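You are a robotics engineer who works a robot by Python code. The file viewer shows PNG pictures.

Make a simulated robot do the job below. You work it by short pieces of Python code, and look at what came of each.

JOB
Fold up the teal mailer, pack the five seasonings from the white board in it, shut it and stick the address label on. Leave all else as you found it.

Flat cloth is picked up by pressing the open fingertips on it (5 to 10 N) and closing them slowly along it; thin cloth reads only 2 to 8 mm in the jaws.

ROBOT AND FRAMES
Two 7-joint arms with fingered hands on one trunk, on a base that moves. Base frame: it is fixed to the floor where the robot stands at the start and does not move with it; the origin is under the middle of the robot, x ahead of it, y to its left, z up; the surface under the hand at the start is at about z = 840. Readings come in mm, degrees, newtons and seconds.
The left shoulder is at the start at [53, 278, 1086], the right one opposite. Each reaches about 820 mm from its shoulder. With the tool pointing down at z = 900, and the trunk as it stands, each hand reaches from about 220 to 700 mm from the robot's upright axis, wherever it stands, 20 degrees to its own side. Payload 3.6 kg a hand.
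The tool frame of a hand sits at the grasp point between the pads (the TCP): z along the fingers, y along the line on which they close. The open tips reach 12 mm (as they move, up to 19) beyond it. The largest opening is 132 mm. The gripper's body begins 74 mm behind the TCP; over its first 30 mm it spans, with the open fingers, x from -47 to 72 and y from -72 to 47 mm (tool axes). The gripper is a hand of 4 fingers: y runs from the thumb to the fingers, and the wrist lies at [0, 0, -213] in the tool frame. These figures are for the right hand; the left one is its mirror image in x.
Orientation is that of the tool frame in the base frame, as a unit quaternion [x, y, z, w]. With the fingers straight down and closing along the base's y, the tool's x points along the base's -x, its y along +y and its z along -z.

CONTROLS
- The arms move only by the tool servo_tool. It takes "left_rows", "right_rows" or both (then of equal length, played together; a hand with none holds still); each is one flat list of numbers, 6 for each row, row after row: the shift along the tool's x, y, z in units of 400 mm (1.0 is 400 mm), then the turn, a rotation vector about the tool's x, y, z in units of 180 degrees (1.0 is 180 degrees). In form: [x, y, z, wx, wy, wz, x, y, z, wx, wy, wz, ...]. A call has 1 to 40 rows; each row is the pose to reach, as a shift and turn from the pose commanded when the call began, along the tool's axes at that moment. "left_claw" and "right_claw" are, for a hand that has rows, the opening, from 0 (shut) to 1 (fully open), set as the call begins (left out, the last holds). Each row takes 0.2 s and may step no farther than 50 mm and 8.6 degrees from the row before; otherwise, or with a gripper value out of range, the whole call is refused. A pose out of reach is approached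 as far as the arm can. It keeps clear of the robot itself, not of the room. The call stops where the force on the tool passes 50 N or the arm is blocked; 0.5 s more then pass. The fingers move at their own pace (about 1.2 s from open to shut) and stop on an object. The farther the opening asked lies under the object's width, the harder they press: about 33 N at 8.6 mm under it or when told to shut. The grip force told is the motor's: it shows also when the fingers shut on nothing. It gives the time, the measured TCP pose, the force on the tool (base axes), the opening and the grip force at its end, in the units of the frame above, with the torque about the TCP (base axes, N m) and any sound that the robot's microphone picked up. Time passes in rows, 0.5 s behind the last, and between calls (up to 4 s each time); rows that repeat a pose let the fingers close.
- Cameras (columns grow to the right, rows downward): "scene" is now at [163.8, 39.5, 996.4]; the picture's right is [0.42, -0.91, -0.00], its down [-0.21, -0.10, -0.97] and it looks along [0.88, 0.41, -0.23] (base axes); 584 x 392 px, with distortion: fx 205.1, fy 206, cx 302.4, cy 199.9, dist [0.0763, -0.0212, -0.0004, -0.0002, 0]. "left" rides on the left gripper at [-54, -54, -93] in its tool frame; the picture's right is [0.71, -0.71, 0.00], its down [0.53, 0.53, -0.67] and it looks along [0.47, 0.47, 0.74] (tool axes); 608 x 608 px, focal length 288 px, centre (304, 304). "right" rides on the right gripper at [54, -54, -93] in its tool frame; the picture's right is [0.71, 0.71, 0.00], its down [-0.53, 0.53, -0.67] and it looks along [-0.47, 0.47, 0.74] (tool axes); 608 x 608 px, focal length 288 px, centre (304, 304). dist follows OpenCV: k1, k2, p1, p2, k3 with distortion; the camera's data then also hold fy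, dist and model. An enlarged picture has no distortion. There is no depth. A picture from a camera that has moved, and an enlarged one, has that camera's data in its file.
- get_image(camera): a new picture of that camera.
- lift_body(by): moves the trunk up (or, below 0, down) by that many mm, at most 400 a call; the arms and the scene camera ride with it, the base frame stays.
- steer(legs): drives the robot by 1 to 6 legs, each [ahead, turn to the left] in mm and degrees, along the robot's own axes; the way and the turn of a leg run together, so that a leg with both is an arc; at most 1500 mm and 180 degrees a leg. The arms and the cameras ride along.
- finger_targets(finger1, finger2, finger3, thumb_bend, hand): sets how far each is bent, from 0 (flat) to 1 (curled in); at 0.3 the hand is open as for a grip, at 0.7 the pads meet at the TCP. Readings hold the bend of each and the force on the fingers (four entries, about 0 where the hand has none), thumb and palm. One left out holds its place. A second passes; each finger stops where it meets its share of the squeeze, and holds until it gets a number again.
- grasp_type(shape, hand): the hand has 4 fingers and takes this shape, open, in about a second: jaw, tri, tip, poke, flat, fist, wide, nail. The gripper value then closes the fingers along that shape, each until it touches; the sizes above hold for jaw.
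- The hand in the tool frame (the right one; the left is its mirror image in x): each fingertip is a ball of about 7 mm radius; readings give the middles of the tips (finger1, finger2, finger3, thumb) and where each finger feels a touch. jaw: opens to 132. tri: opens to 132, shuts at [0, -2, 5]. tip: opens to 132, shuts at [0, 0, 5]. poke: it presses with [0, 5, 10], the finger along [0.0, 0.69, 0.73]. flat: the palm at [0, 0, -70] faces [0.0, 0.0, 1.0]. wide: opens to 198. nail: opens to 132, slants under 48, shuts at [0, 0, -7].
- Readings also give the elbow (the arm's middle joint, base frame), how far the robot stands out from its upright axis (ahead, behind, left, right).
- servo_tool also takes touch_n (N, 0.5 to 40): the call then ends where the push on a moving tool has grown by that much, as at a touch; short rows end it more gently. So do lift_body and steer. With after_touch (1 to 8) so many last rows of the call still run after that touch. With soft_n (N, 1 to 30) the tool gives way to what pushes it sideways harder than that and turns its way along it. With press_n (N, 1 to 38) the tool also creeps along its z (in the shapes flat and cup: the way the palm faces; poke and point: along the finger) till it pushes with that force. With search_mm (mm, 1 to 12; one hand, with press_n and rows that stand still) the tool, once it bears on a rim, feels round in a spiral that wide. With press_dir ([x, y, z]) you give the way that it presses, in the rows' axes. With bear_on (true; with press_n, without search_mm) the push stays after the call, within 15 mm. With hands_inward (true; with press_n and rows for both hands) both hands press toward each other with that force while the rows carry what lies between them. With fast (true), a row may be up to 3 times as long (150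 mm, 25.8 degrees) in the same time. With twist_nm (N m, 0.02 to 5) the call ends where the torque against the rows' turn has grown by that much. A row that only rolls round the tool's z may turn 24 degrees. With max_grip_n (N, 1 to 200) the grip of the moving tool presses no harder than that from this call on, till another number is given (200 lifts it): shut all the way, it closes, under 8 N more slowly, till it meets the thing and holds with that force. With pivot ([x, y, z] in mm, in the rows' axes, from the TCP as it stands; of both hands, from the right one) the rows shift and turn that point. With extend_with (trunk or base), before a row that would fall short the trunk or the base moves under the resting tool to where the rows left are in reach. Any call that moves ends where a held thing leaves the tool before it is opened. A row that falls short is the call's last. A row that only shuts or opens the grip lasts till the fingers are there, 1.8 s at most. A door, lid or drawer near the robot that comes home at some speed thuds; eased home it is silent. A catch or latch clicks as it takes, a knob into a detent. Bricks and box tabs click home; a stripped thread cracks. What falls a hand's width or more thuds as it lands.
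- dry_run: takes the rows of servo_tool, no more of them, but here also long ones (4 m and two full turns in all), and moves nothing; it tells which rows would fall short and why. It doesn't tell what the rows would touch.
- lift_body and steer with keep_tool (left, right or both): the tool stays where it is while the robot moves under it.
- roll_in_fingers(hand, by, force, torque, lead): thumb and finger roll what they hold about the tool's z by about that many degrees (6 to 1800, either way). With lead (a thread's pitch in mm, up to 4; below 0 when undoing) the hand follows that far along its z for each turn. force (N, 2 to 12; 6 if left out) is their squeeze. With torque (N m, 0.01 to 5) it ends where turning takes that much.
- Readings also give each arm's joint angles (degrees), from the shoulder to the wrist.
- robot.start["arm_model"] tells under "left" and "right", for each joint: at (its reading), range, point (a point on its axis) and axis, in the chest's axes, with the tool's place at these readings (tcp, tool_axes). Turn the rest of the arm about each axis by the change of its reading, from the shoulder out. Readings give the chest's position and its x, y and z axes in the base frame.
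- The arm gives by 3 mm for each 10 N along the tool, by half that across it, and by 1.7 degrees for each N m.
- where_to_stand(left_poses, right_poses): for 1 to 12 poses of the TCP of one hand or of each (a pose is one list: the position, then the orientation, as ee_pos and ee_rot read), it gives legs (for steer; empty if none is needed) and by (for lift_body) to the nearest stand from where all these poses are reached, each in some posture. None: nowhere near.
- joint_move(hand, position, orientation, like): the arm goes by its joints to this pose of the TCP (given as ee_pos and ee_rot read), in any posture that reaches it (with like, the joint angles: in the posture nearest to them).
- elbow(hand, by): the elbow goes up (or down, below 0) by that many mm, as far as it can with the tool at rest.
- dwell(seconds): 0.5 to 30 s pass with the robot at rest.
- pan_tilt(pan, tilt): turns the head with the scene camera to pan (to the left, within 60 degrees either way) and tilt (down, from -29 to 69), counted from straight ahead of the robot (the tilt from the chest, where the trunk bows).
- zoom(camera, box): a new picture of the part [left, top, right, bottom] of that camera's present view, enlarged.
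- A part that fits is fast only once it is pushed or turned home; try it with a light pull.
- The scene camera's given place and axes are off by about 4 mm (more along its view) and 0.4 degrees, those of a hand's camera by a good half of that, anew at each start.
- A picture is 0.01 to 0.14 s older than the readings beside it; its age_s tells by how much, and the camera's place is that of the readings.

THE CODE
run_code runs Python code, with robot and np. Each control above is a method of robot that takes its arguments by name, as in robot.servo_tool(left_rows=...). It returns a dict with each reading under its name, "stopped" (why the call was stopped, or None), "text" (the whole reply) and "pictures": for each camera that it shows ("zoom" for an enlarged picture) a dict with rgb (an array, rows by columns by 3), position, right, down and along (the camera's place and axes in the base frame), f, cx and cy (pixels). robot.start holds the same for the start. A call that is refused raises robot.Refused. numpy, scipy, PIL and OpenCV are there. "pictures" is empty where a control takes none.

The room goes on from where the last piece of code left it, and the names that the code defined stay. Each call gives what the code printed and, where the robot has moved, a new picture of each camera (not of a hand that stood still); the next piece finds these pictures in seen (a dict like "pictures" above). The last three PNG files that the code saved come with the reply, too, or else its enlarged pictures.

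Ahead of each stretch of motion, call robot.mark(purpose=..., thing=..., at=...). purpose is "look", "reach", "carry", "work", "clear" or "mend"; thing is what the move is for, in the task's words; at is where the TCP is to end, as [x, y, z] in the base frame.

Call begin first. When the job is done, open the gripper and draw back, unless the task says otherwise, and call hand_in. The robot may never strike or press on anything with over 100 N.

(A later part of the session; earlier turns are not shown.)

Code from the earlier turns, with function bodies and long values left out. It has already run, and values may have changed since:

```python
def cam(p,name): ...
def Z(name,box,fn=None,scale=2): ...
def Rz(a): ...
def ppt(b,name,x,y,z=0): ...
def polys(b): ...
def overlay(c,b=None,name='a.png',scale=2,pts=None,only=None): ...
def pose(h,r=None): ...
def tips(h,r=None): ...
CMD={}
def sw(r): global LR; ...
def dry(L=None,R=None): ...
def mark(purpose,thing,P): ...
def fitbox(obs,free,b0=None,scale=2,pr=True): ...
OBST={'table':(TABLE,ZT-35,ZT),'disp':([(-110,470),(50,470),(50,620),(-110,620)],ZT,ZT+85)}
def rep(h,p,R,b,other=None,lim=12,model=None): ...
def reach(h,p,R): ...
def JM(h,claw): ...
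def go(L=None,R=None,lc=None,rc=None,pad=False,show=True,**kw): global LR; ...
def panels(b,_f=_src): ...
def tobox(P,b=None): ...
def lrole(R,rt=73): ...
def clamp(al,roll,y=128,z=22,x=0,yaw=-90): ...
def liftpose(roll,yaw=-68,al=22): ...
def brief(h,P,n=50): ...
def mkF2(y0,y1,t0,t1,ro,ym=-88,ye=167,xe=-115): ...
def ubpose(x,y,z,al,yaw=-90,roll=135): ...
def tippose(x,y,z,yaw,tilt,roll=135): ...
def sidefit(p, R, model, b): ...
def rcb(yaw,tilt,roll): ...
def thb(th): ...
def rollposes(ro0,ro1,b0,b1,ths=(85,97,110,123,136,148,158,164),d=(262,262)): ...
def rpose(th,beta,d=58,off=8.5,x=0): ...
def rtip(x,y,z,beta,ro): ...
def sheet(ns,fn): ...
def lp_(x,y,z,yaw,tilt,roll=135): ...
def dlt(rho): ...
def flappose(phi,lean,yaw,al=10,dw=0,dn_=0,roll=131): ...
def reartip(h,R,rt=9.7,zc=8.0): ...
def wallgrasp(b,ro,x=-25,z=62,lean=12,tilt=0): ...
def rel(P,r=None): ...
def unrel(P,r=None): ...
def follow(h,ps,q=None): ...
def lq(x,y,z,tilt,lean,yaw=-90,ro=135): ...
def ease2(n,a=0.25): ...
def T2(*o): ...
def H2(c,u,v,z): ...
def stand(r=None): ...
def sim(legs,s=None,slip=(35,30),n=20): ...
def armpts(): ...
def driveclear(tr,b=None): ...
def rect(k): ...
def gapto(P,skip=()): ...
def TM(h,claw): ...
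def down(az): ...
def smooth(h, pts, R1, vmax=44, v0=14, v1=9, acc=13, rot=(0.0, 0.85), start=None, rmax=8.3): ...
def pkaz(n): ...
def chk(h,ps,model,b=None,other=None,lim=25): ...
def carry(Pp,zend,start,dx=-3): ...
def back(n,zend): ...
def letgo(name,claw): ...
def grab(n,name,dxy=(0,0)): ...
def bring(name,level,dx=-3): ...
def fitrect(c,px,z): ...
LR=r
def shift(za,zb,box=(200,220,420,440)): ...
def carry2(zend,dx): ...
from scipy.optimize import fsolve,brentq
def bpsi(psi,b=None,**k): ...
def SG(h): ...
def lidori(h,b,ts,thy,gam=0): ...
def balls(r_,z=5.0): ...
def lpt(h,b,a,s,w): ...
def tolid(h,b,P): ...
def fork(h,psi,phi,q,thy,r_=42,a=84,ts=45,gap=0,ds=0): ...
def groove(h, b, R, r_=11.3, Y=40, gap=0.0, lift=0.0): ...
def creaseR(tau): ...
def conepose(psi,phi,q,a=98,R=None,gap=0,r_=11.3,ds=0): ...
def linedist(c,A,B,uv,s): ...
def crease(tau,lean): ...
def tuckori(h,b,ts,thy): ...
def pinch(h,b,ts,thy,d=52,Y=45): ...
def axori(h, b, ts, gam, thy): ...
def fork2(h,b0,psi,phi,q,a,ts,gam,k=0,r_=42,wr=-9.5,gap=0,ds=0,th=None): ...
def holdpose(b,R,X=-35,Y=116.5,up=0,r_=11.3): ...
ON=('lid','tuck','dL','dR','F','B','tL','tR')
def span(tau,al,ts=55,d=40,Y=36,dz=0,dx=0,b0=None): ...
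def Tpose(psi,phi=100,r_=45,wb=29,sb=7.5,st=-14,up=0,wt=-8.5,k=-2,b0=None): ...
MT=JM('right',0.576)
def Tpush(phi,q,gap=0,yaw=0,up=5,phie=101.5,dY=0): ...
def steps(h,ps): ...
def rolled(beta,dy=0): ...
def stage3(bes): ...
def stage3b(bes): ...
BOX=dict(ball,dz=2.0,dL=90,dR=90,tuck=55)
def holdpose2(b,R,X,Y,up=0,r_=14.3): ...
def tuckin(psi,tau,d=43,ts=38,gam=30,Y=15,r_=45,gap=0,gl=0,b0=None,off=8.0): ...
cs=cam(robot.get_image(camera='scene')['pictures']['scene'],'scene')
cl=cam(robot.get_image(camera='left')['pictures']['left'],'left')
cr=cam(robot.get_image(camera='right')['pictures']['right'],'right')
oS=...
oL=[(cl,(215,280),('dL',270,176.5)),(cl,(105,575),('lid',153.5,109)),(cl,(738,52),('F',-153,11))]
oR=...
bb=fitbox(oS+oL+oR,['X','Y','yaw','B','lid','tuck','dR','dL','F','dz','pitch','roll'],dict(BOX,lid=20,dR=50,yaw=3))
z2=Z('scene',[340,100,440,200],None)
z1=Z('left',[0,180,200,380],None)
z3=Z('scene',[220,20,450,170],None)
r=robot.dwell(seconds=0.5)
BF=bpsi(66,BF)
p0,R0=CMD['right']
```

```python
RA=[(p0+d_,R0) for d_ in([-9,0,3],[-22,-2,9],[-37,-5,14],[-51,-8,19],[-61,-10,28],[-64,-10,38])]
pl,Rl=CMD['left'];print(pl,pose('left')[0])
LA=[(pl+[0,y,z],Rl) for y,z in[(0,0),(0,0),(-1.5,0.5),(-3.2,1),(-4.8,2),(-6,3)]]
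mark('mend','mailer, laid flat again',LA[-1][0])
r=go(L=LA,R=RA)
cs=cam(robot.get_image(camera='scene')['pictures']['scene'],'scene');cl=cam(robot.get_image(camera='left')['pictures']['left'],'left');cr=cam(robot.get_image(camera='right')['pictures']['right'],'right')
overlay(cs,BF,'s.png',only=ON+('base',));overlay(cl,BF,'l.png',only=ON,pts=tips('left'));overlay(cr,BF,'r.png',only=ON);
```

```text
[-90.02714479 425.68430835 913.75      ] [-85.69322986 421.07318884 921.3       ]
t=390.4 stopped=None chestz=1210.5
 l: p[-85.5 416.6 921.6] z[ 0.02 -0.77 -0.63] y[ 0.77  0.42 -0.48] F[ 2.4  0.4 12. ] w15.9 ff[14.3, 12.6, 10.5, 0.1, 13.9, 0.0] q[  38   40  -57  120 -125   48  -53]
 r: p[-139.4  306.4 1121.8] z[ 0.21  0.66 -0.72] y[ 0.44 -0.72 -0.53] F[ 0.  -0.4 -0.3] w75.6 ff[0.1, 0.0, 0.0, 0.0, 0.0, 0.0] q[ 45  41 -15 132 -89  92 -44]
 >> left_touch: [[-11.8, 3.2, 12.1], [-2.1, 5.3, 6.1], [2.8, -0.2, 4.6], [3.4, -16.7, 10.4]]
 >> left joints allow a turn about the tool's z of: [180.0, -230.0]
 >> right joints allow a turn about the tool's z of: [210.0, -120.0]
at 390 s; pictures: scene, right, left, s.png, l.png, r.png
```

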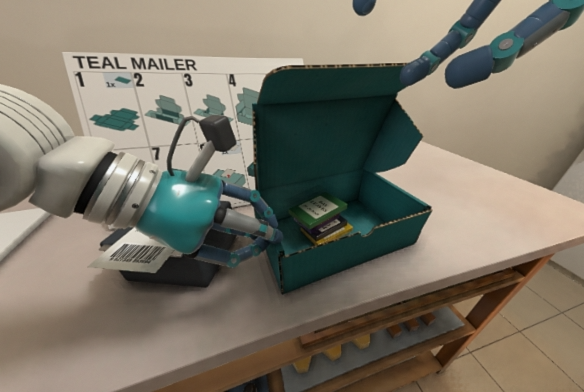

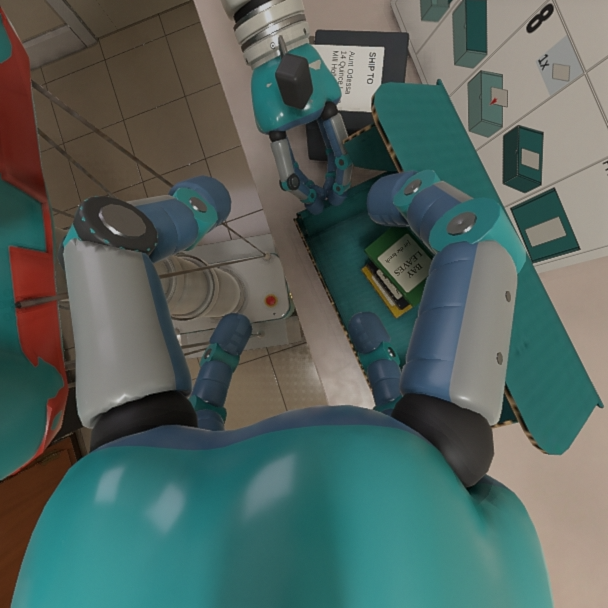

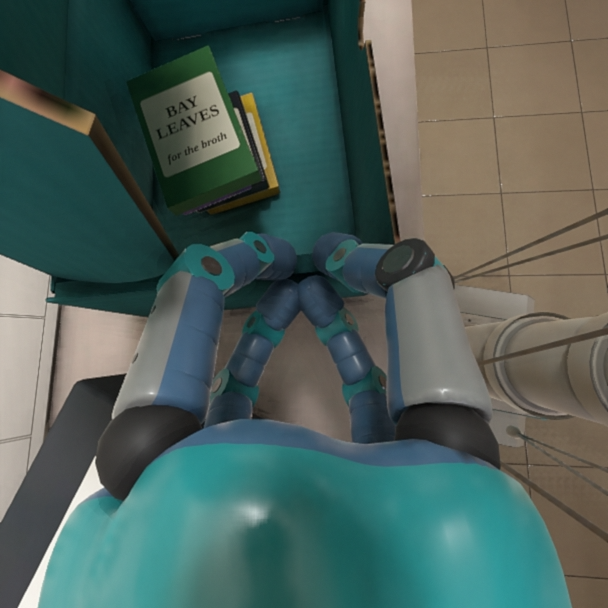

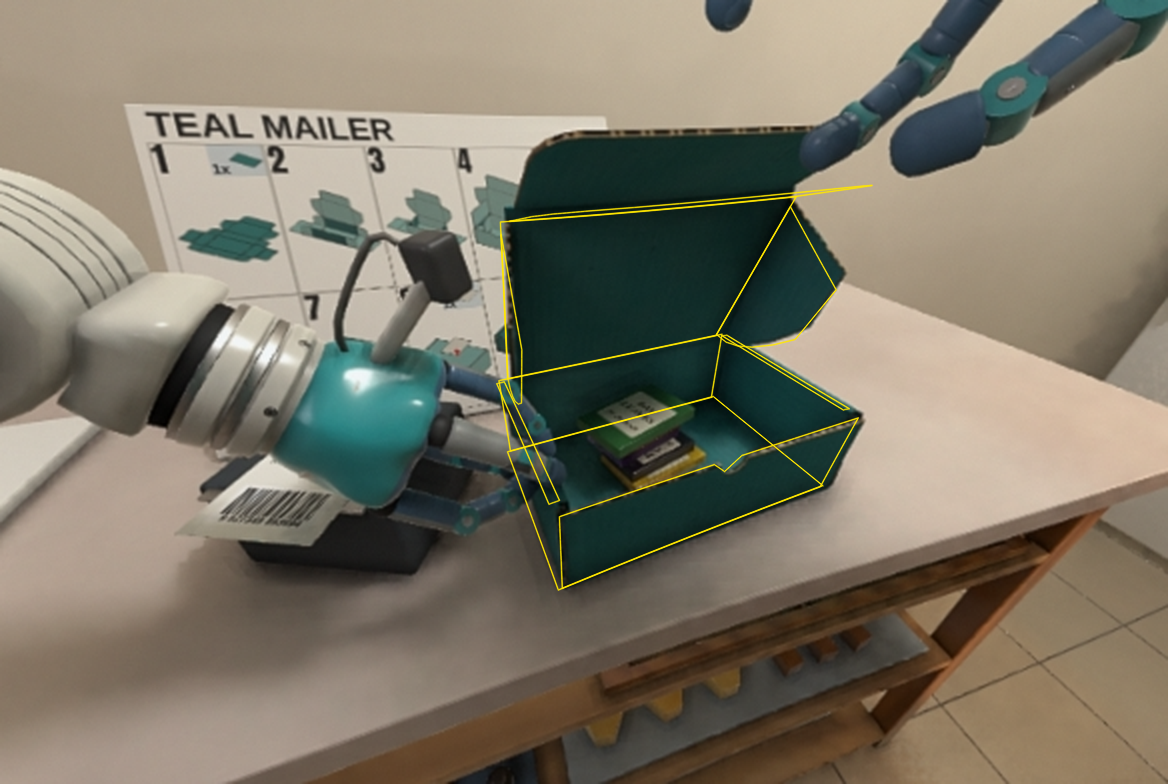

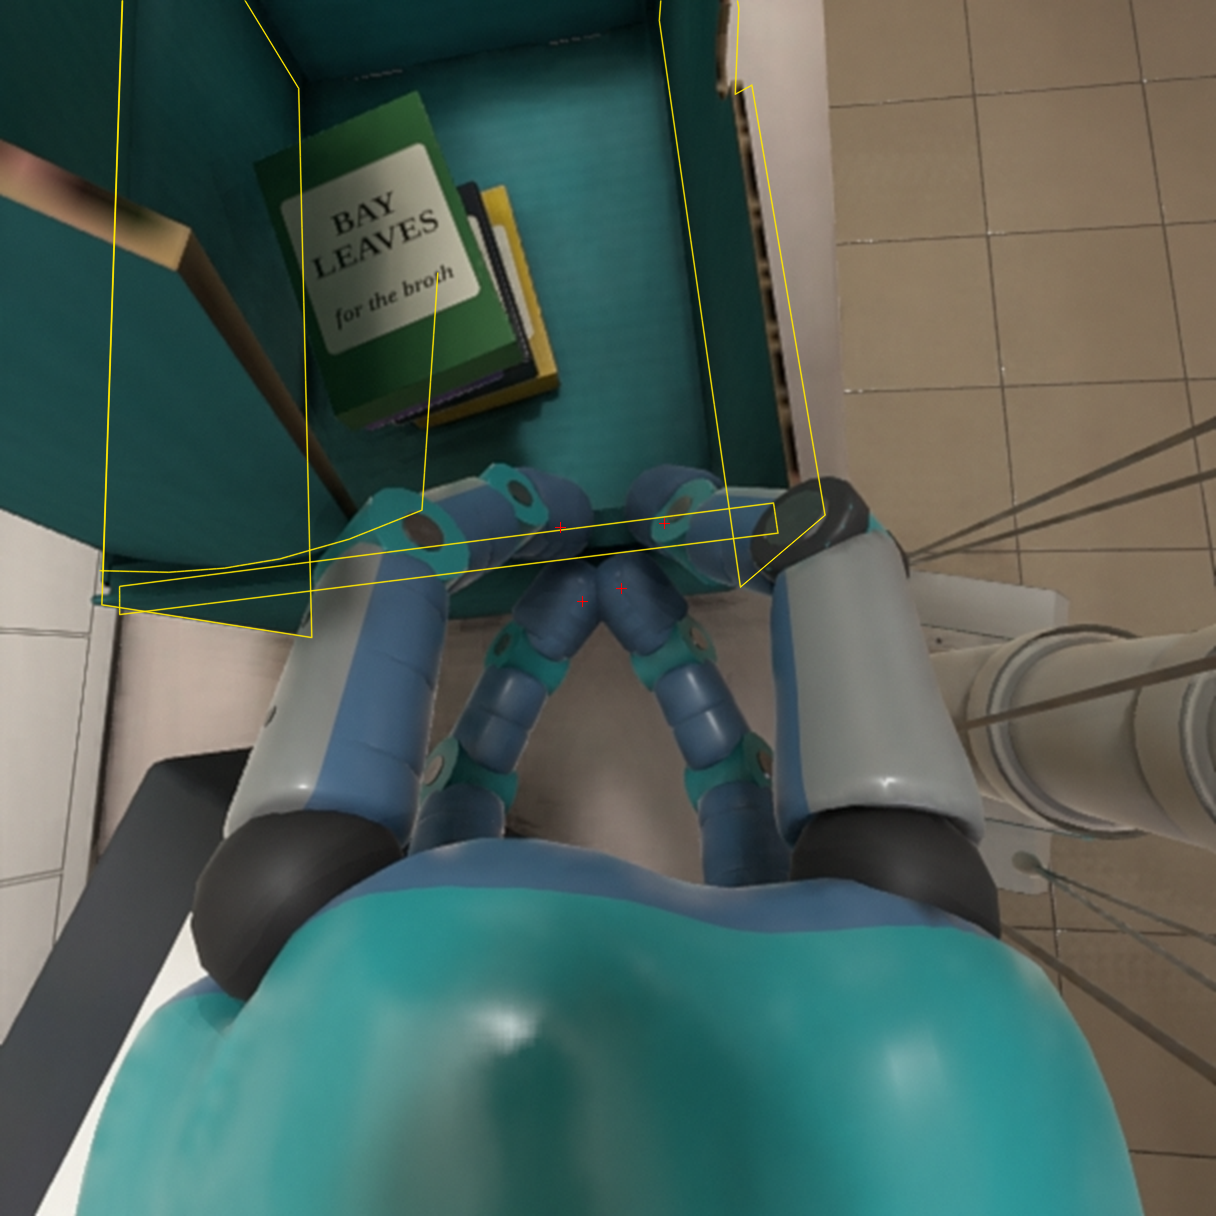

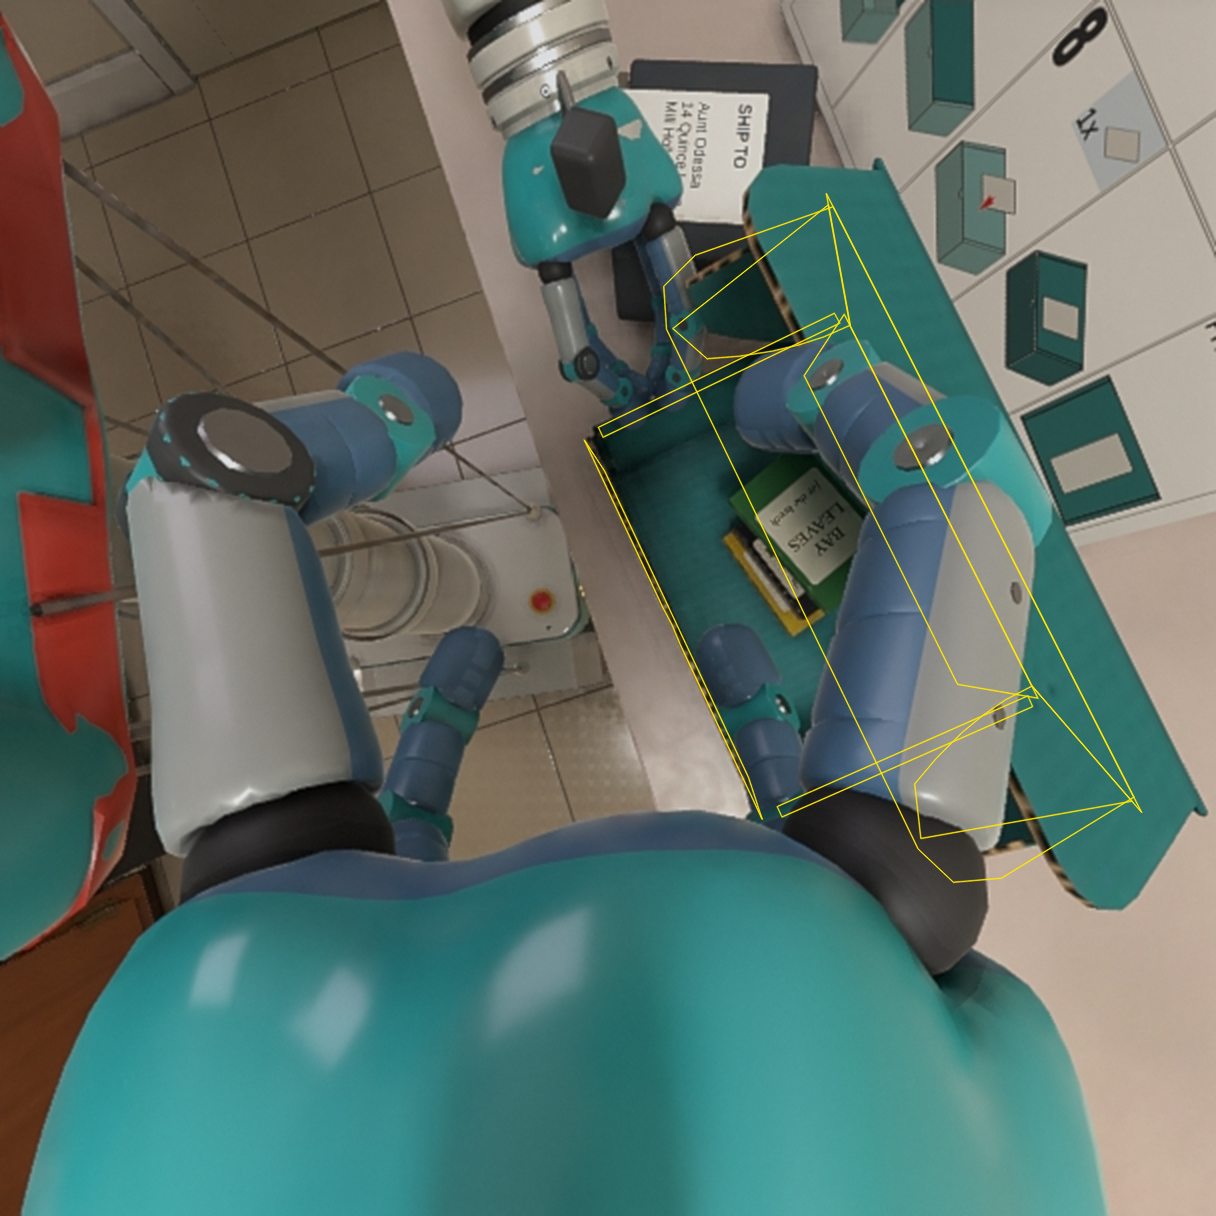

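```python
oS=[(cs,(564,589),('base',-77.5,120.8,-1.5)),(cs,(826,487),('base',-77.5,-120.8,-1.5)),(cs,(864,421),('F',-153,-116.5)),(cs,(566,516),('F',-153,116.5)),(cs,(727,472),('F',-142,0)),(cs,(508,210),('lid',300.7,109)),(cs,(795,188),('lid',300.7,-109)),(cs,(846,273),('dR',270,-176.5)),(cs,(808,327),('dR',217,-176.5)),(cs,(570,132),('tuck',371.3,85))]
oL=[(cl,(185,250),('dL',270,176.5)),(cl,(105,565),('lid',153.5,109)),(cl,(735,93),('F',-153,11)),(cl,(303,85),('base',74.5,-111.8,1.5))]
oR=[(cr,(879,160),('lid',300.7,109)),(cr,(1205,810),('lid',300.7,-109)),(cr,(592,438),('F',-153,116.5)),(cr,(690,285),('dL',270,176.5)),(cr,(748,212),('tuck',371.3,85)),(cr,(1075,897),('tuck',371.3,-85))]
bb=fitbox(oS+oL+oR,['X','Y','yaw','B','lid','tuck','dR','dL','F','dz','roll'],BF);print(180-bb['B']-bb['lid'],polys(bb)['base'].round(0))
overlay(cs,bb,'s.png',only=ON+('base',))
z2=Z('scene',[340,100,440,200],None);overlay(z2,None,'a.png',scale=2);
z1=Z('left',[150,180,450,380],None);overlay(z1,bb,'b.png',scale=1.8,only=('tL',),pts=tips('left'));print(tobox(tips('left'),bb).round(1))
```

```text
{'X': -41.2, 'Y': 292.2, 'yaw': 2.7, 'B': 92.0, 'lid': 15.7, 'tuck': 37.7, 'dR': 76.0, 'dL': 75.9, 'F': 86.7, 'dz': 2.7, 'roll': 0.1} res [ -7.   1.   1.   1.  -6.  -5.  -8.  -6.  -3.  -4. -10.  -5.  -4.  -3.  -1.  -4.  -1.  -1.  -3. -13.  -0.   0.   3.  -8.   5. -13.  -1.   1.  -3.   6.  -8.
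   4.  -0.  -0.  -3.   1.  14.  15.  -2. -24.]
72.3 [[-111.  169.  844.]
 [-123.  408.  844.]
 [  29.  415.  844.]
 [  40.  177.  844.]]
[[-30.5 115.3  81.7]
 [-32.6 129.3  72.1]
 [-41.2 127.7  73.7]
 [-51.5 116.6  80.8]]
at 390 s; pictures: s.png, a.png, b.png
```

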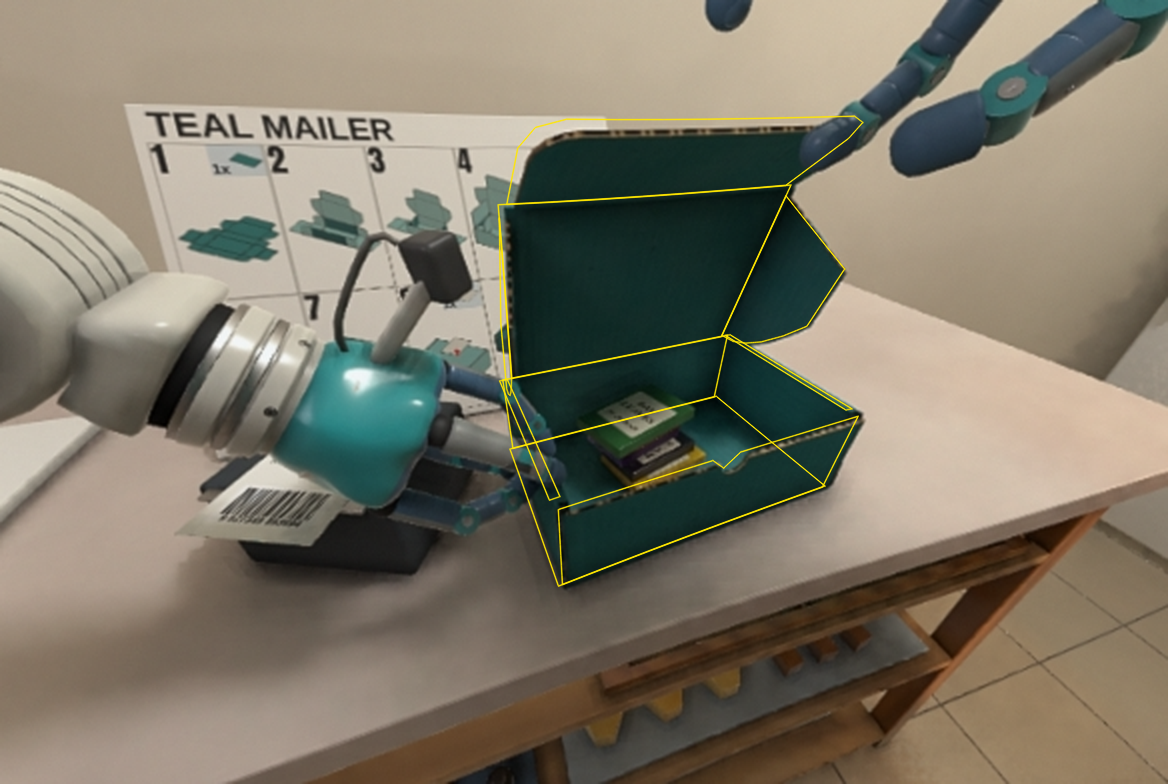

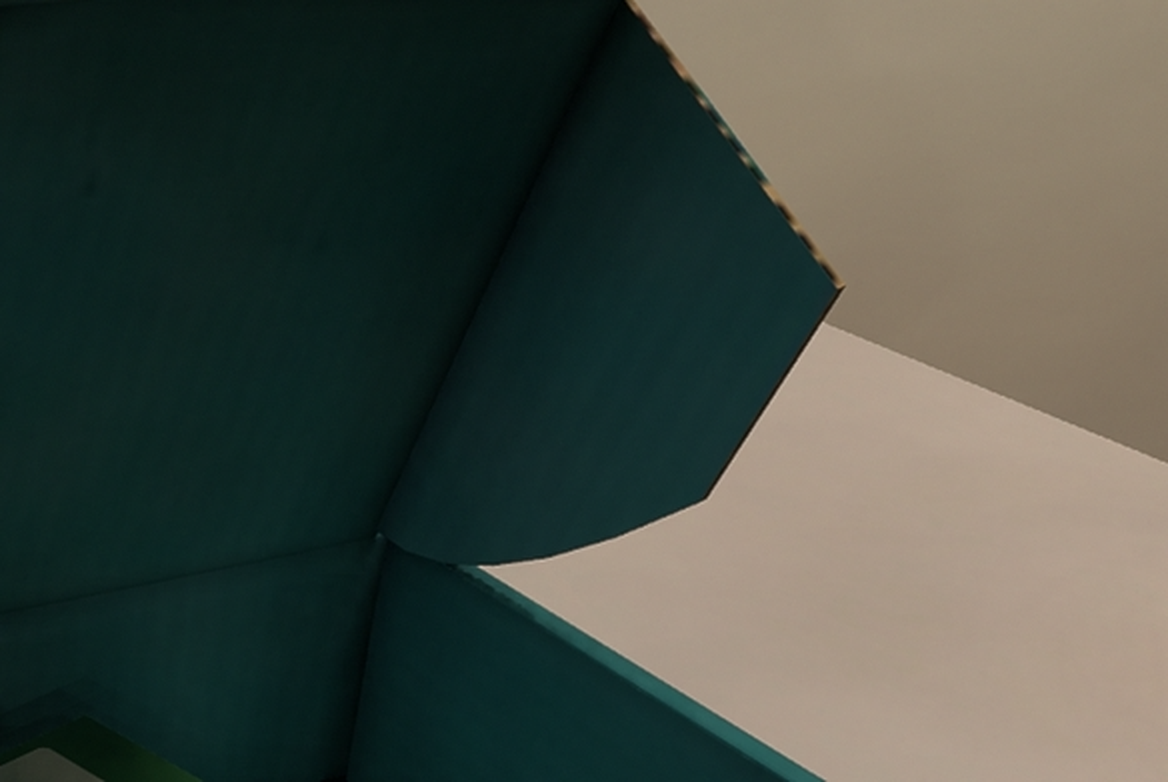

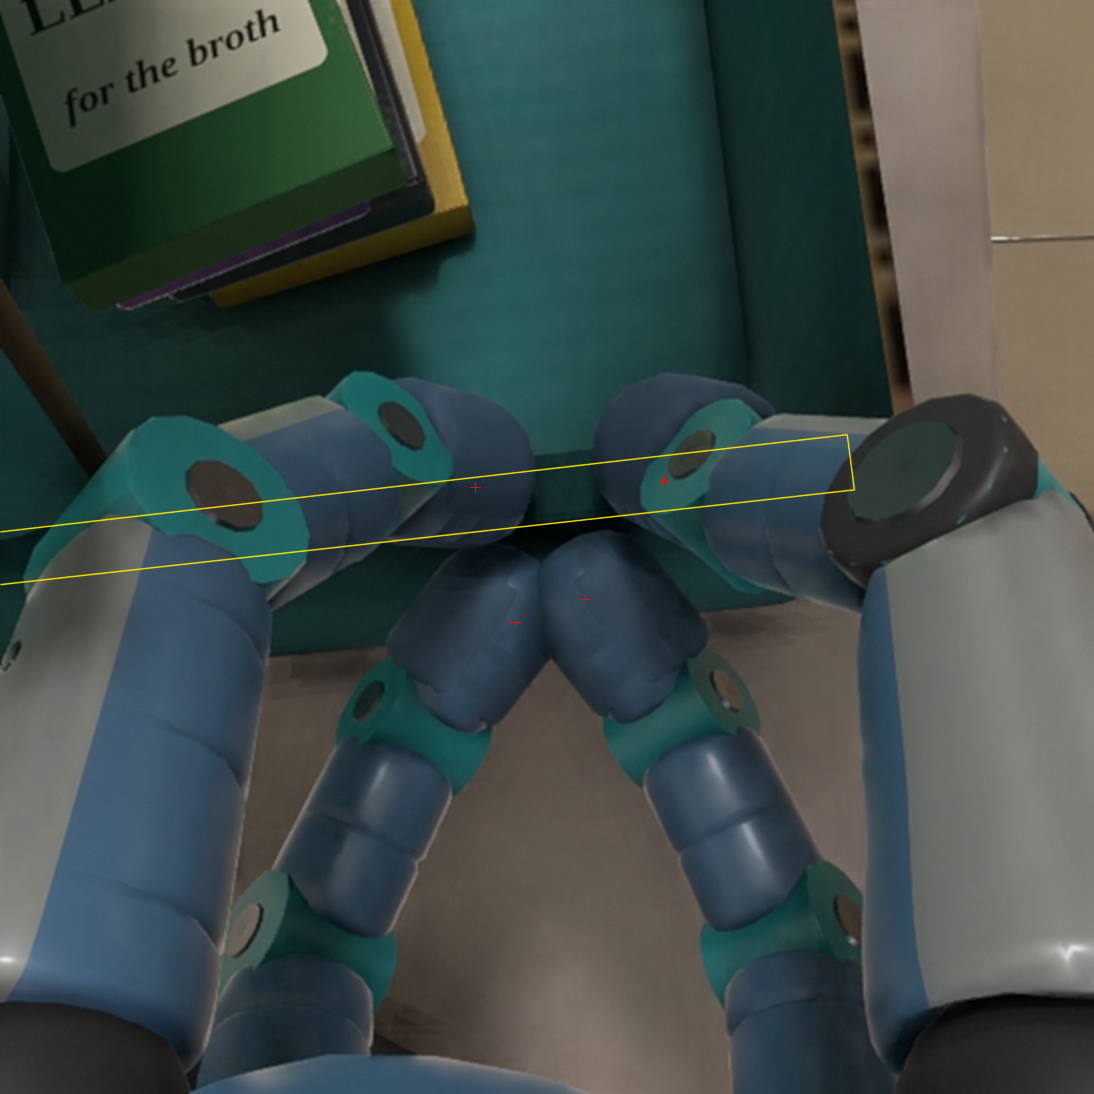

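```python
BOX=dict(bb,roll=0,pitch=0)
def cornerpt(b,u,Y,off=7.5):
    if u>0: return ppt(b,'tuck',300.7+u,Y,-off)
    if u<0: return ppt(b,'lid',300.7+u,Y,-off)
    return ppt(dict(b,tuck=b['tuck']/2),'tuck',300.7,Y,-off)
def tuck2(psi,tau,u,gam,gap3=0,ts=44,Y=8,lift=0,b0=None,off=7.5,r_=45):
    b=bpsi(psi,b0 or BOX,tuck=tau,dL=88,dR=88);P=cornerpt(b,u,Y,off+lift);T=panels(b)['tuck'][0]
    def f(th):
        R=axori('right',b,ts,gam,th);B=balls(r_)@R.T;p=P-B[1];return p,R,(p+B[2]-T[:3,3])@T[:3,:3]
    A=np.arange(-260,-130,2.0);v=np.array([f(t)[2][2]+off+gap3+lift for t in A])
    i=[i for i in range(1,len(A)) if v[i-1]*v[i]<0 and f(A[i])[2][0]>300.7][0];th=brentq(lambda t:f(t)[2][2]+off+gap3+lift,A[i-1],A[i]);p,R,l=f(th)
    return (p,R),b,th,l-[300.7,0,0]
PH=[(72.3,38,14,0,5,14),(72.3,38,14,0,5,0),(66,44,12,2,10,0),(59,46,10,4,12,0),(52,46,6,6,10,0),(46,48,0,9,6,0),(42,55,-10,13,0,0),(39,68,-20,20,0,0),(36,82,-27,28,0,0),(33.5,96,-33,36,0,0),(31.5,110,-38,44,0,0),(25,110,-38,49,0,0),(19,110,-38,54,0,0)]
ps=[]
for psi,tau,u,g,g3,lf in PH:
    P,b,th,l=tuck2(psi,tau,u,g,g3,lift=lf);ps.append(P);print(psi,tau,P[0].round(0),round(th),l.round(0),round(reach('right',*P)),tobox(ppt(b,'tuck',371.3,0,-1.5),b).round(0),rep('right',*P,b,model=MT,lim=9))
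dry(R=ps)
Rb_=axori('left',BOX,38,-14,135);ML=JM('left',0.2)
def backstop(gap,z=908,Y=66,b=None):
    b=b or BOX;B=balls(20.2)@Rb_.T;n=Rz(b['yaw'])[:,0];f=B[np.argmin(B@n)];P=ppt(b,'B',76+z-843,Y,-8-gap);return (P-f,Rb_)
for psi in(72,55,40): print(psi,backstop(0)[0].round(0),round(reach('left',*backstop(0))),rep('left',*backstop(0),bpsi(psi),model=ML,lim=25))
print(tobox(backstop(0)[0]+balls(20.2)@Rb_.T).round(0))
```

```text
72.3 38 [ -10.  330. 1122.] -175 [ 67.  43. -26.] 471 [-29.   0. 259.] 
72.3 38 [ -18.  330. 1111.] -175 [ 67.  43. -13.] 463 [-29.   0. 259.] tuck/f2d:-1.3 tuck/f3d:3.7 lid/f2d:8.4 tuck/f2m:8.4
66 44 [ -39.  329. 1102.] -180 [ 66.  40. -18.] 435 [-51.  -0. 240.] tuck/f2d:-1.3 lid/f2d:6.6 tuck/f3d:8.7
59 46 [ -61.  328. 1092.] -186 [ 66.  37. -20.] 408 [-71.   0. 221.] tuck/f2d:-1.3 lid/f2d:5.0
52 46 [ -81.  326. 1078.] -195 [ 65.  31. -17.] 383 [-87.   0. 202.] tuck/f2d:-1.3 lid/f2d:2.3 tuck/f3d:8.7
46 48 [ -94.  323. 1063.] -206 [ 59.  23. -14.] 363 [-100.    0.  182.] lid/f2d:-1.1 tuck/f2d:-1.1 tuck/f3d:4.7
42 55 [ -95.  322. 1044.] -210 [50. 20. -8.] 352 [-105.   -0.  162.] lid/f2d:-1.3 tuck/f3d:-1.3 tuck/f2d:4.6 lid/f2m:5.1 tuck/f2m:5.8
39 68 [ -93.  323. 1030.] -207 [43. 22. -8.] 339 [-104.   -0.  137.] lid/f2d:-1.3 tuck/f3d:-1.3 lid/f2m:4.4 tuck/f2m:8.2
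36 82 [ -94.  324. 1018.] -204 [41. 24. -8.] 324 [-96.   0. 114.] lid/f2d:-1.3 tuck/f3d:-1.3 lid/f2m:3.4
33.5 96 [ -94.  324. 1007.] -203 [41. 25. -8.] 313 [-83.   0.  97.] lid/f2d:-1.3 tuck/f3d:-1.3 lid/f2m:2.2
31.5 110 [-95. 323. 994.] -206 [48. 23. -8.] 307 [-68.  -0.  85.] lid/f2d:-1.3 tuck/f3d:-1.3 lid/f2m:0.9 tuck/f3m:8.4 lid/f2p:8.8
25 110 [-103.  322.  978.] -209 [48. 21. -7.] 303 [-68.   0.  69.] lid/f2d:-1.3 tuck/f3d:-1.3 lid/f2m:1.3 tuck/f3m:8.2
19 110 [-108.  321.  964.] -211 [49. 19. -8.] 305 [-66.   0.  55.] F/f3d:-3.7 lid/f2d:-1.3 tuck/f3d:-1.3 F/f3m:0.3 lid/f2m:1.5 tuck/f3m:8.0
every row is in reach
right fingertips at the last pose, as now bent (base frame): [[355.0, 246.0, 1002.0], [396.0, 217.0, 963.0], [350.0, 208.0, 920.0], [310.0, 238.0, 958.0]]
72 [ 55. 355. 918.] 531 lid/f3p:-9.0 lid/f3m:-8.3 dL/f3p:-3.0 B/f3m:-1.4 dL/f3m:-1.1 B/f3d:-0.8 B/f3p:1.2
55 [ 55. 355. 918.] 531 lid/f3p:-6.3 lid/f3m:-5.6 B/f3m:-1.4 B/f3d:-0.8 dL/f3p:-0.6 dL/f3m:0.1 B/f3p:1.2
40 [ 55. 355. 918.] 531 lid/f3p:-4.0 lid/f3m:-3.3 B/f3m:-1.4 B/f3d:-0.8 dL/f3p:0.8 B/f3p:1.2 dL/f3m:1.5
[[ 82.  66.  65.]
 [109.  66.  58.]
 [114.  43.  75.]
 [ 86.  43.  82.]]
at 390 s; pictures: scene
```

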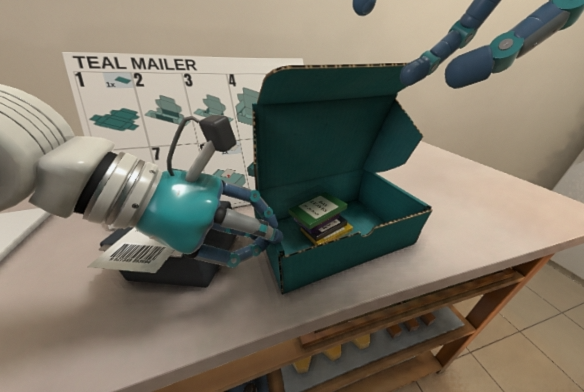

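```python
import inspect
C={}
for n in ('scene','left','right'):
    r=robot.get_image(camera=n);C[n]=cam(r['pictures'][n],n)
    overlay(C[n],BOX,f'o_{n}.png',2)
sw(LR)
```

```text
t=390.4 stopped=None chestz=1210.5
 l: p[-85.5 416.6 921.6] z[ 0.02 -0.77 -0.63] y[ 0.77  0.42 -0.48] F[ 2.4  0.4 12. ] w15.9 ff[14.3, 12.6, 10.5, 0.1, 13.9, 0.0] q[  38   40  -57  120 -125   48  -53]
 r: p[-139.4  306.4 1121.8] z[ 0.21  0.66 -0.72] y[ 0.44 -0.72 -0.53] F[ 0.  -0.4 -0.3] w75.6 ff[0.1, 0.0, 0.0, 0.0, 0.0, 0.0] q[ 45  41 -15 132 -89  92 -44]
 >> left_touch: [[-11.8, 3.2, 12.1], [-2.1, 5.3, 6.1], [2.8, -0.2, 4.6], [3.4, -16.7, 10.4]]
 >> left joints allow a turn about the tool's z of: [180.0, -230.0]
 >> right joints allow a turn about the tool's z of: [210.0, -120.0]
at 390 s; pictures: o_scene.png, o_left.png, o_right.png
```

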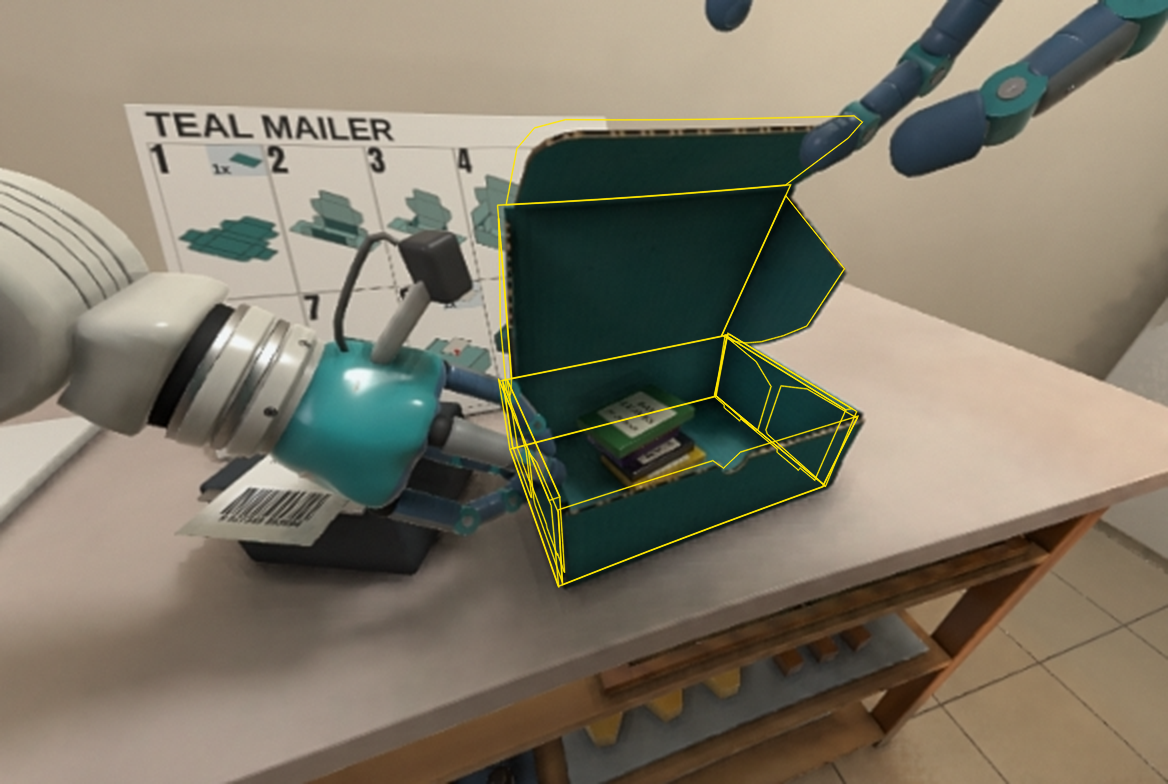

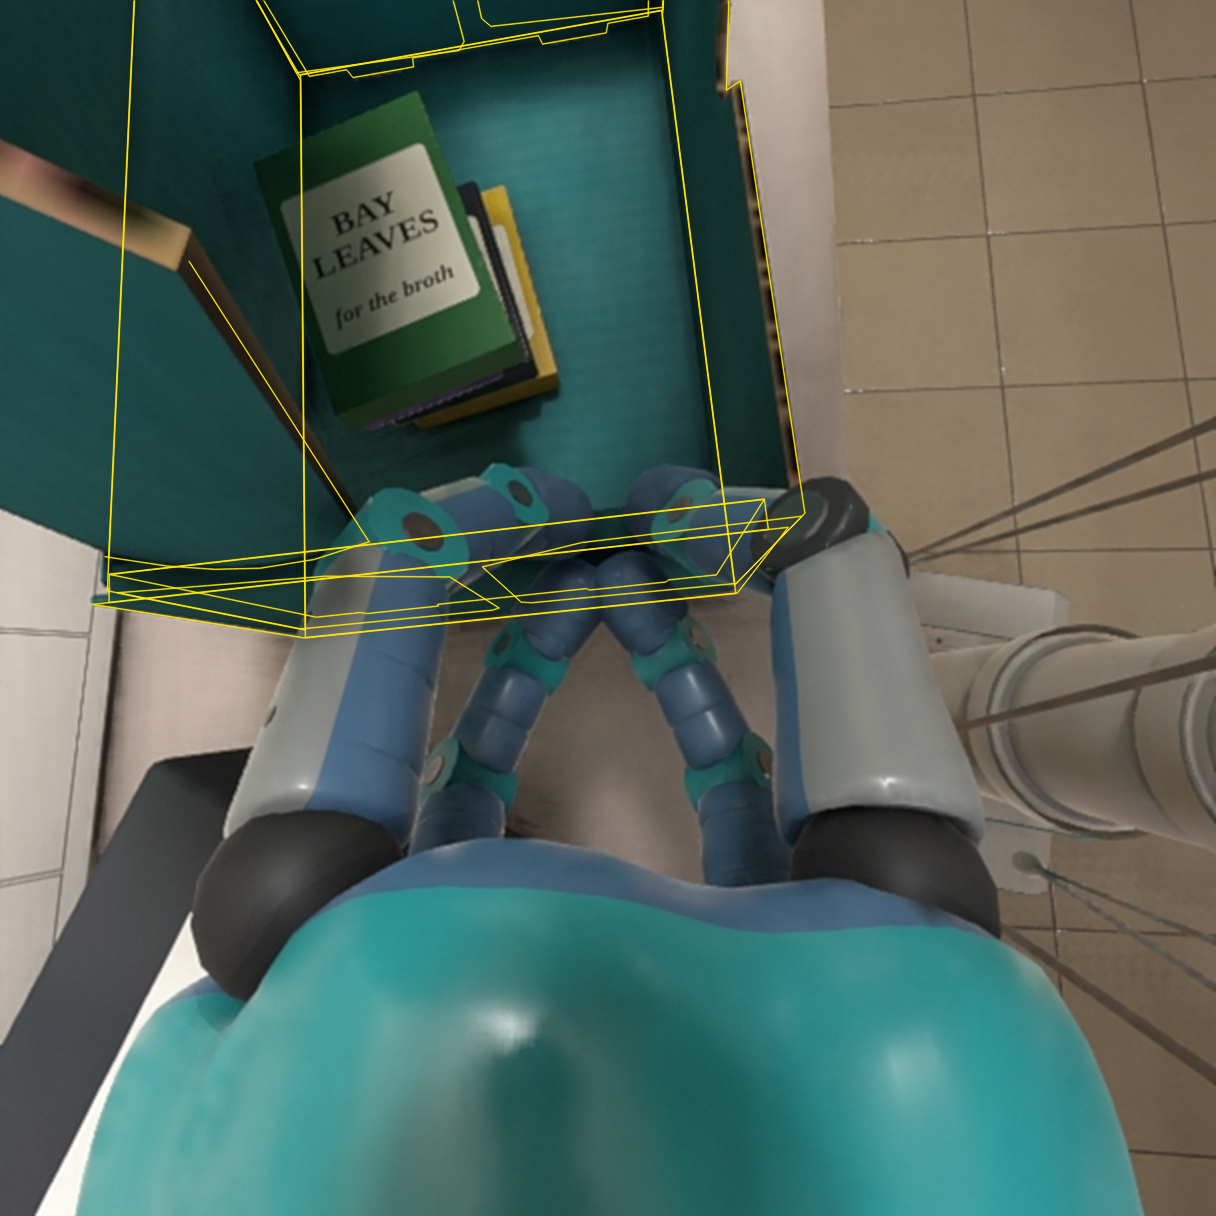

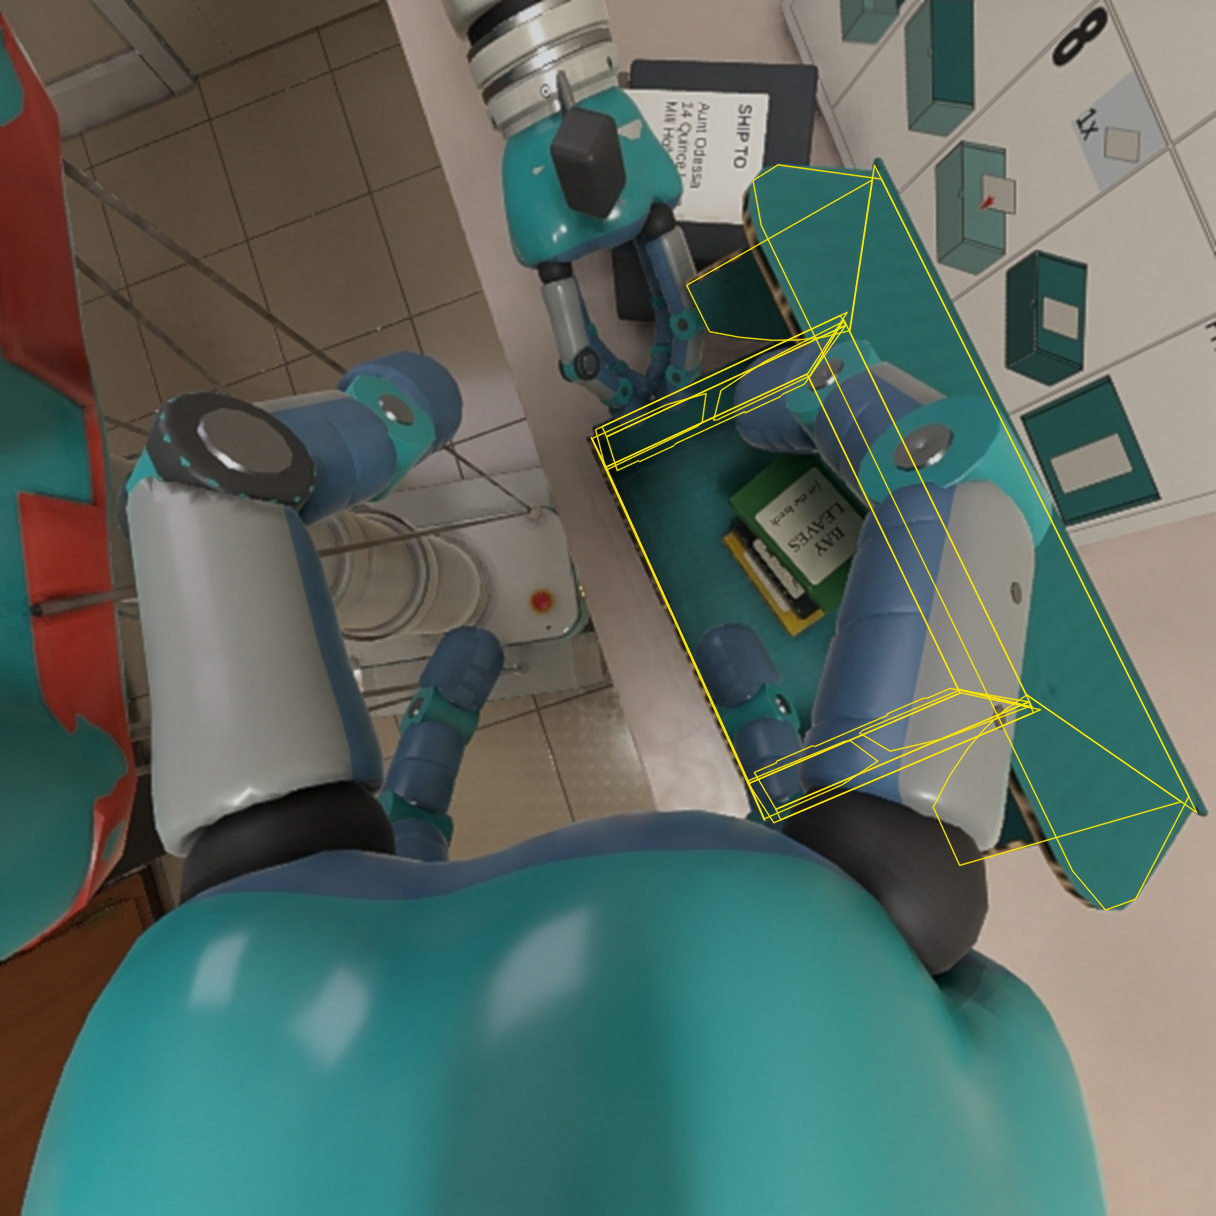

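```python
print(OBST)
def bstop(ts,gam,thy,claw,z,Y,gap,b=None):
    b=b or BOX;R=axori('left',b,ts,gam,thy);M=JM('left',claw);B=balls(7+66*claw)@R.T;n=Rz(b['yaw'])[:,0];f=B[np.argmin(B@n)]
    p=ppt(b,'B',76+z-843,Y,-8-gap)-f
    return p,R,M
for claw in (0.2,0.45):
  for ts in (30,45):
    for gam in (-14,-25):
      for thy in (90,135,180):
        p,R,M=bstop(ts,gam,thy,claw,908,50,2)
        print(claw,ts,gam,thy,p.round(0),rep('left',p,R,BOX,model=M,lim=20))
```

```text
{'table': ([(-201, -265), (420, -303), (470, 1050), (-141, 1050)], 805.0, 840.0), 'disp': ([(-97, 532), (-73, 499), (24, 449), (77, 556), (-21, 606), (-59, 603)], 840.0, 917.0), 'leg': ([(-162, -255), (-112, -258), (-110, -205), (-160, -203)], 0, 805.0)}
0.2 30 -14 90 [ 61. 350. 909.] lid/thp:-6.3 lid/thm:-5.6 B/thd:1.2 B/thm:3.3 lid/thd:4.5 card/f2p:6.5 card/f2m:7.2
0.2 30 -14 135 [ 57. 337. 917.] lid/f3p:-4.9 lid/f3m:-4.2 B/f3d:1.2 B/f3m:2.4 lid/f3d:4.5 B/thd:5.2 lid/thd:5.2
0.2 30 -14 180 [ 61. 350. 909.] card/cam:-12.8 lid/f3p:-6.3 lid/f3m:-5.6 B/f3d:1.2 B/f3m:3.3 lid/f3d:4.5 card/f1p:6.5
0.2 30 -25 90 [ 60. 350. 905.] card/wrist:-14.8 card/f2p:0.3 card/palm:0.5 card/f2m:1.0 lid/thp:1.1 B/thd:1.2 lid/thm:1.8
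0.2 30 -25 135 [ 58. 337. 914.] card/wrist:-10.1 lid/f3p:0.5 B/f3d:1.2 lid/f3m:1.2 card/palm:5.2 B/f3m:5.3 lid/f3d:6.4
0.2 30 -25 180 [ 60. 350. 905.] card/wrist:-14.8 card/cam:-11.5 card/f1p:0.3 card/palm:0.5 card/f1m:1.0 lid/f3p:1.1 B/f3d:1.2
0.2 45 -14 90 [ 60. 351. 908.] lid/thp:-9.0 lid/thm:-8.3 B/thm:0.4 B/thd:1.2 lid/thd:4.6 card/f2p:6.2 card/f2m:6.9
0.2 45 -14 135 [ 58. 340. 919.] lid/f3p:-9.0 lid/f3m:-8.3 B/f3m:-3.5 B/f3p:-3.0 B/f3d:1.2 dL/f3p:4.4 lid/f3d:4.6
0.2 45 -14 180 [ 60. 351. 908.] card/cam:-11.9 lid/f3p:-9.0 lid/f3m:-8.3 B/f3m:0.4 B/f3d:1.2 lid/f3d:4.6 card/f1p:6.2
0.2 45 -25 90 [ 60. 351. 904.] card/wrist:-9.7 lid/thp:-2.8 lid/thm:-2.1 B/thd:1.2 card/f2p:1.2 card/f2m:1.9 card/palm:3.0
0.2 45 -25 135 [ 59. 340. 916.] lid/f3p:-5.5 card/wrist:-5.2 lid/f3m:-4.8 B/f3p:-1.2 B/f3m:-1.1 B/f3d:1.2 lid/f3d:6.2
0.2 45 -25 180 [ 60. 351. 904.] card/wrist:-9.7 card/cam:-9.4 lid/f3p:-2.8 lid/f3m:-2.1 B/f3d:1.2 card/f1p:1.2 card/f1m:1.9
0.45 30 -14 90 [ 77. 350. 905.] card/f2p:-9.0 card/f2m:-8.3 card/f2d:-7.0 lid/thp:-1.9 lid/thm:-1.2 card/palm:0.1 B/thd:1.2
0.45 30 -14 135 [ 70. 328. 920.] lid/f3p:-0.7 lid/f3m:0.0 B/f3d:1.2 card/f2p:3.9 B/f3m:4.0 lid/f3d:4.5 card/f2m:4.6
0.45 30 -14 180 [ 77. 350. 905.] card/cam:-14.8 card/f1p:-9.0 card/f1m:-8.3 card/f1d:-7.0 lid/f3p:-1.9 lid/f3m:-1.2 card/palm:0.1
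0.45 30 -25 90 [ 75. 350. 898.] card/wrist:-31.2 card/palm:-14.0 card/neck:-10.6 card/f2p:-9.0 card/f2m:-8.3 card/f2d:-7.3 B/thd:1.2
0.45 30 -25 135 [ 72. 328. 914.] card/wrist:-22.7 card/f1p:-7.9 card/palm:-7.3 card/f1m:-7.2 card/neck:-2.0 card/f2p:-1.5 card/f2m:-0.8
0.45 30 -25 180 [ 75. 350. 898.] card/wrist:-31.2 card/palm:-14.0 card/neck:-10.6 card/f1p:-9.0 card/f1m:-8.3 card/f1d:-7.3 card/cam:-4.1
0.45 45 -14 90 [ 76. 351. 904.] card/f2p:-9.0 card/f2m:-8.3 card/f2d:-7.0 lid/thp:-5.2 lid/thm:-4.5 card/palm:-0.6 B/thd:1.2
0.45 45 -14 135 [ 71. 333. 924.] lid/f3p:-5.4 lid/f3m:-4.7 B/f3m:-0.6 B/f3p:0.3 B/f3d:1.2 card/f2p:3.3 card/f2m:4.0
0.45 45 -14 180 [ 76. 351. 904.] card/cam:-15.8 card/f1p:-9.0 card/f1m:-8.3 card/f1d:-7.0 lid/f3p:-5.2 lid/f3m:-4.5 card/palm:-0.6
0.45 45 -25 90 [ 75. 351. 897.] card/wrist:-26.1 card/palm:-13.4 card/f2p:-9.0 card/f2m:-8.3 card/f2d:-7.3 card/neck:-6.6 B/thd:1.2
0.45 45 -25 135 [ 74. 333. 918.] card/wrist:-17.9 card/f1p:-7.7 card/f1m:-7.0 card/palm:-5.2 lid/f3p:-1.0 card/f2p:-0.4 lid/f3m:-0.3
0.45 45 -25 180 [ 75. 351. 897.] card/wrist:-26.1 card/palm:-13.4 card/f1p:-9.0 card/f1m:-8.3 card/f1d:-7.3 card/neck:-6.6 card/cam:-6.3
at 390 s; pictures: none, as the robot has not moved
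```

```python
e=np.array([0.34,0,0.94])
pts=[np.array([104,241,840.])+e*t for t in np.arange(0,311,31)]+[np.array([118,662,840.])+e*t for t in np.arange(0,311,31)]+[np.array([104,241,840.])*(1-s)+np.array([118,662,840.])*s+e*t for s in np.arange(0.1,1,0.1) for t in (0,300)]
for n in ('scene','left','right'):
    overlay(C[n],None,f'o_{n}.png',2,pts)
```

```text
at 390 s; pictures: o_scene.png, o_left.png, o_right.png
```

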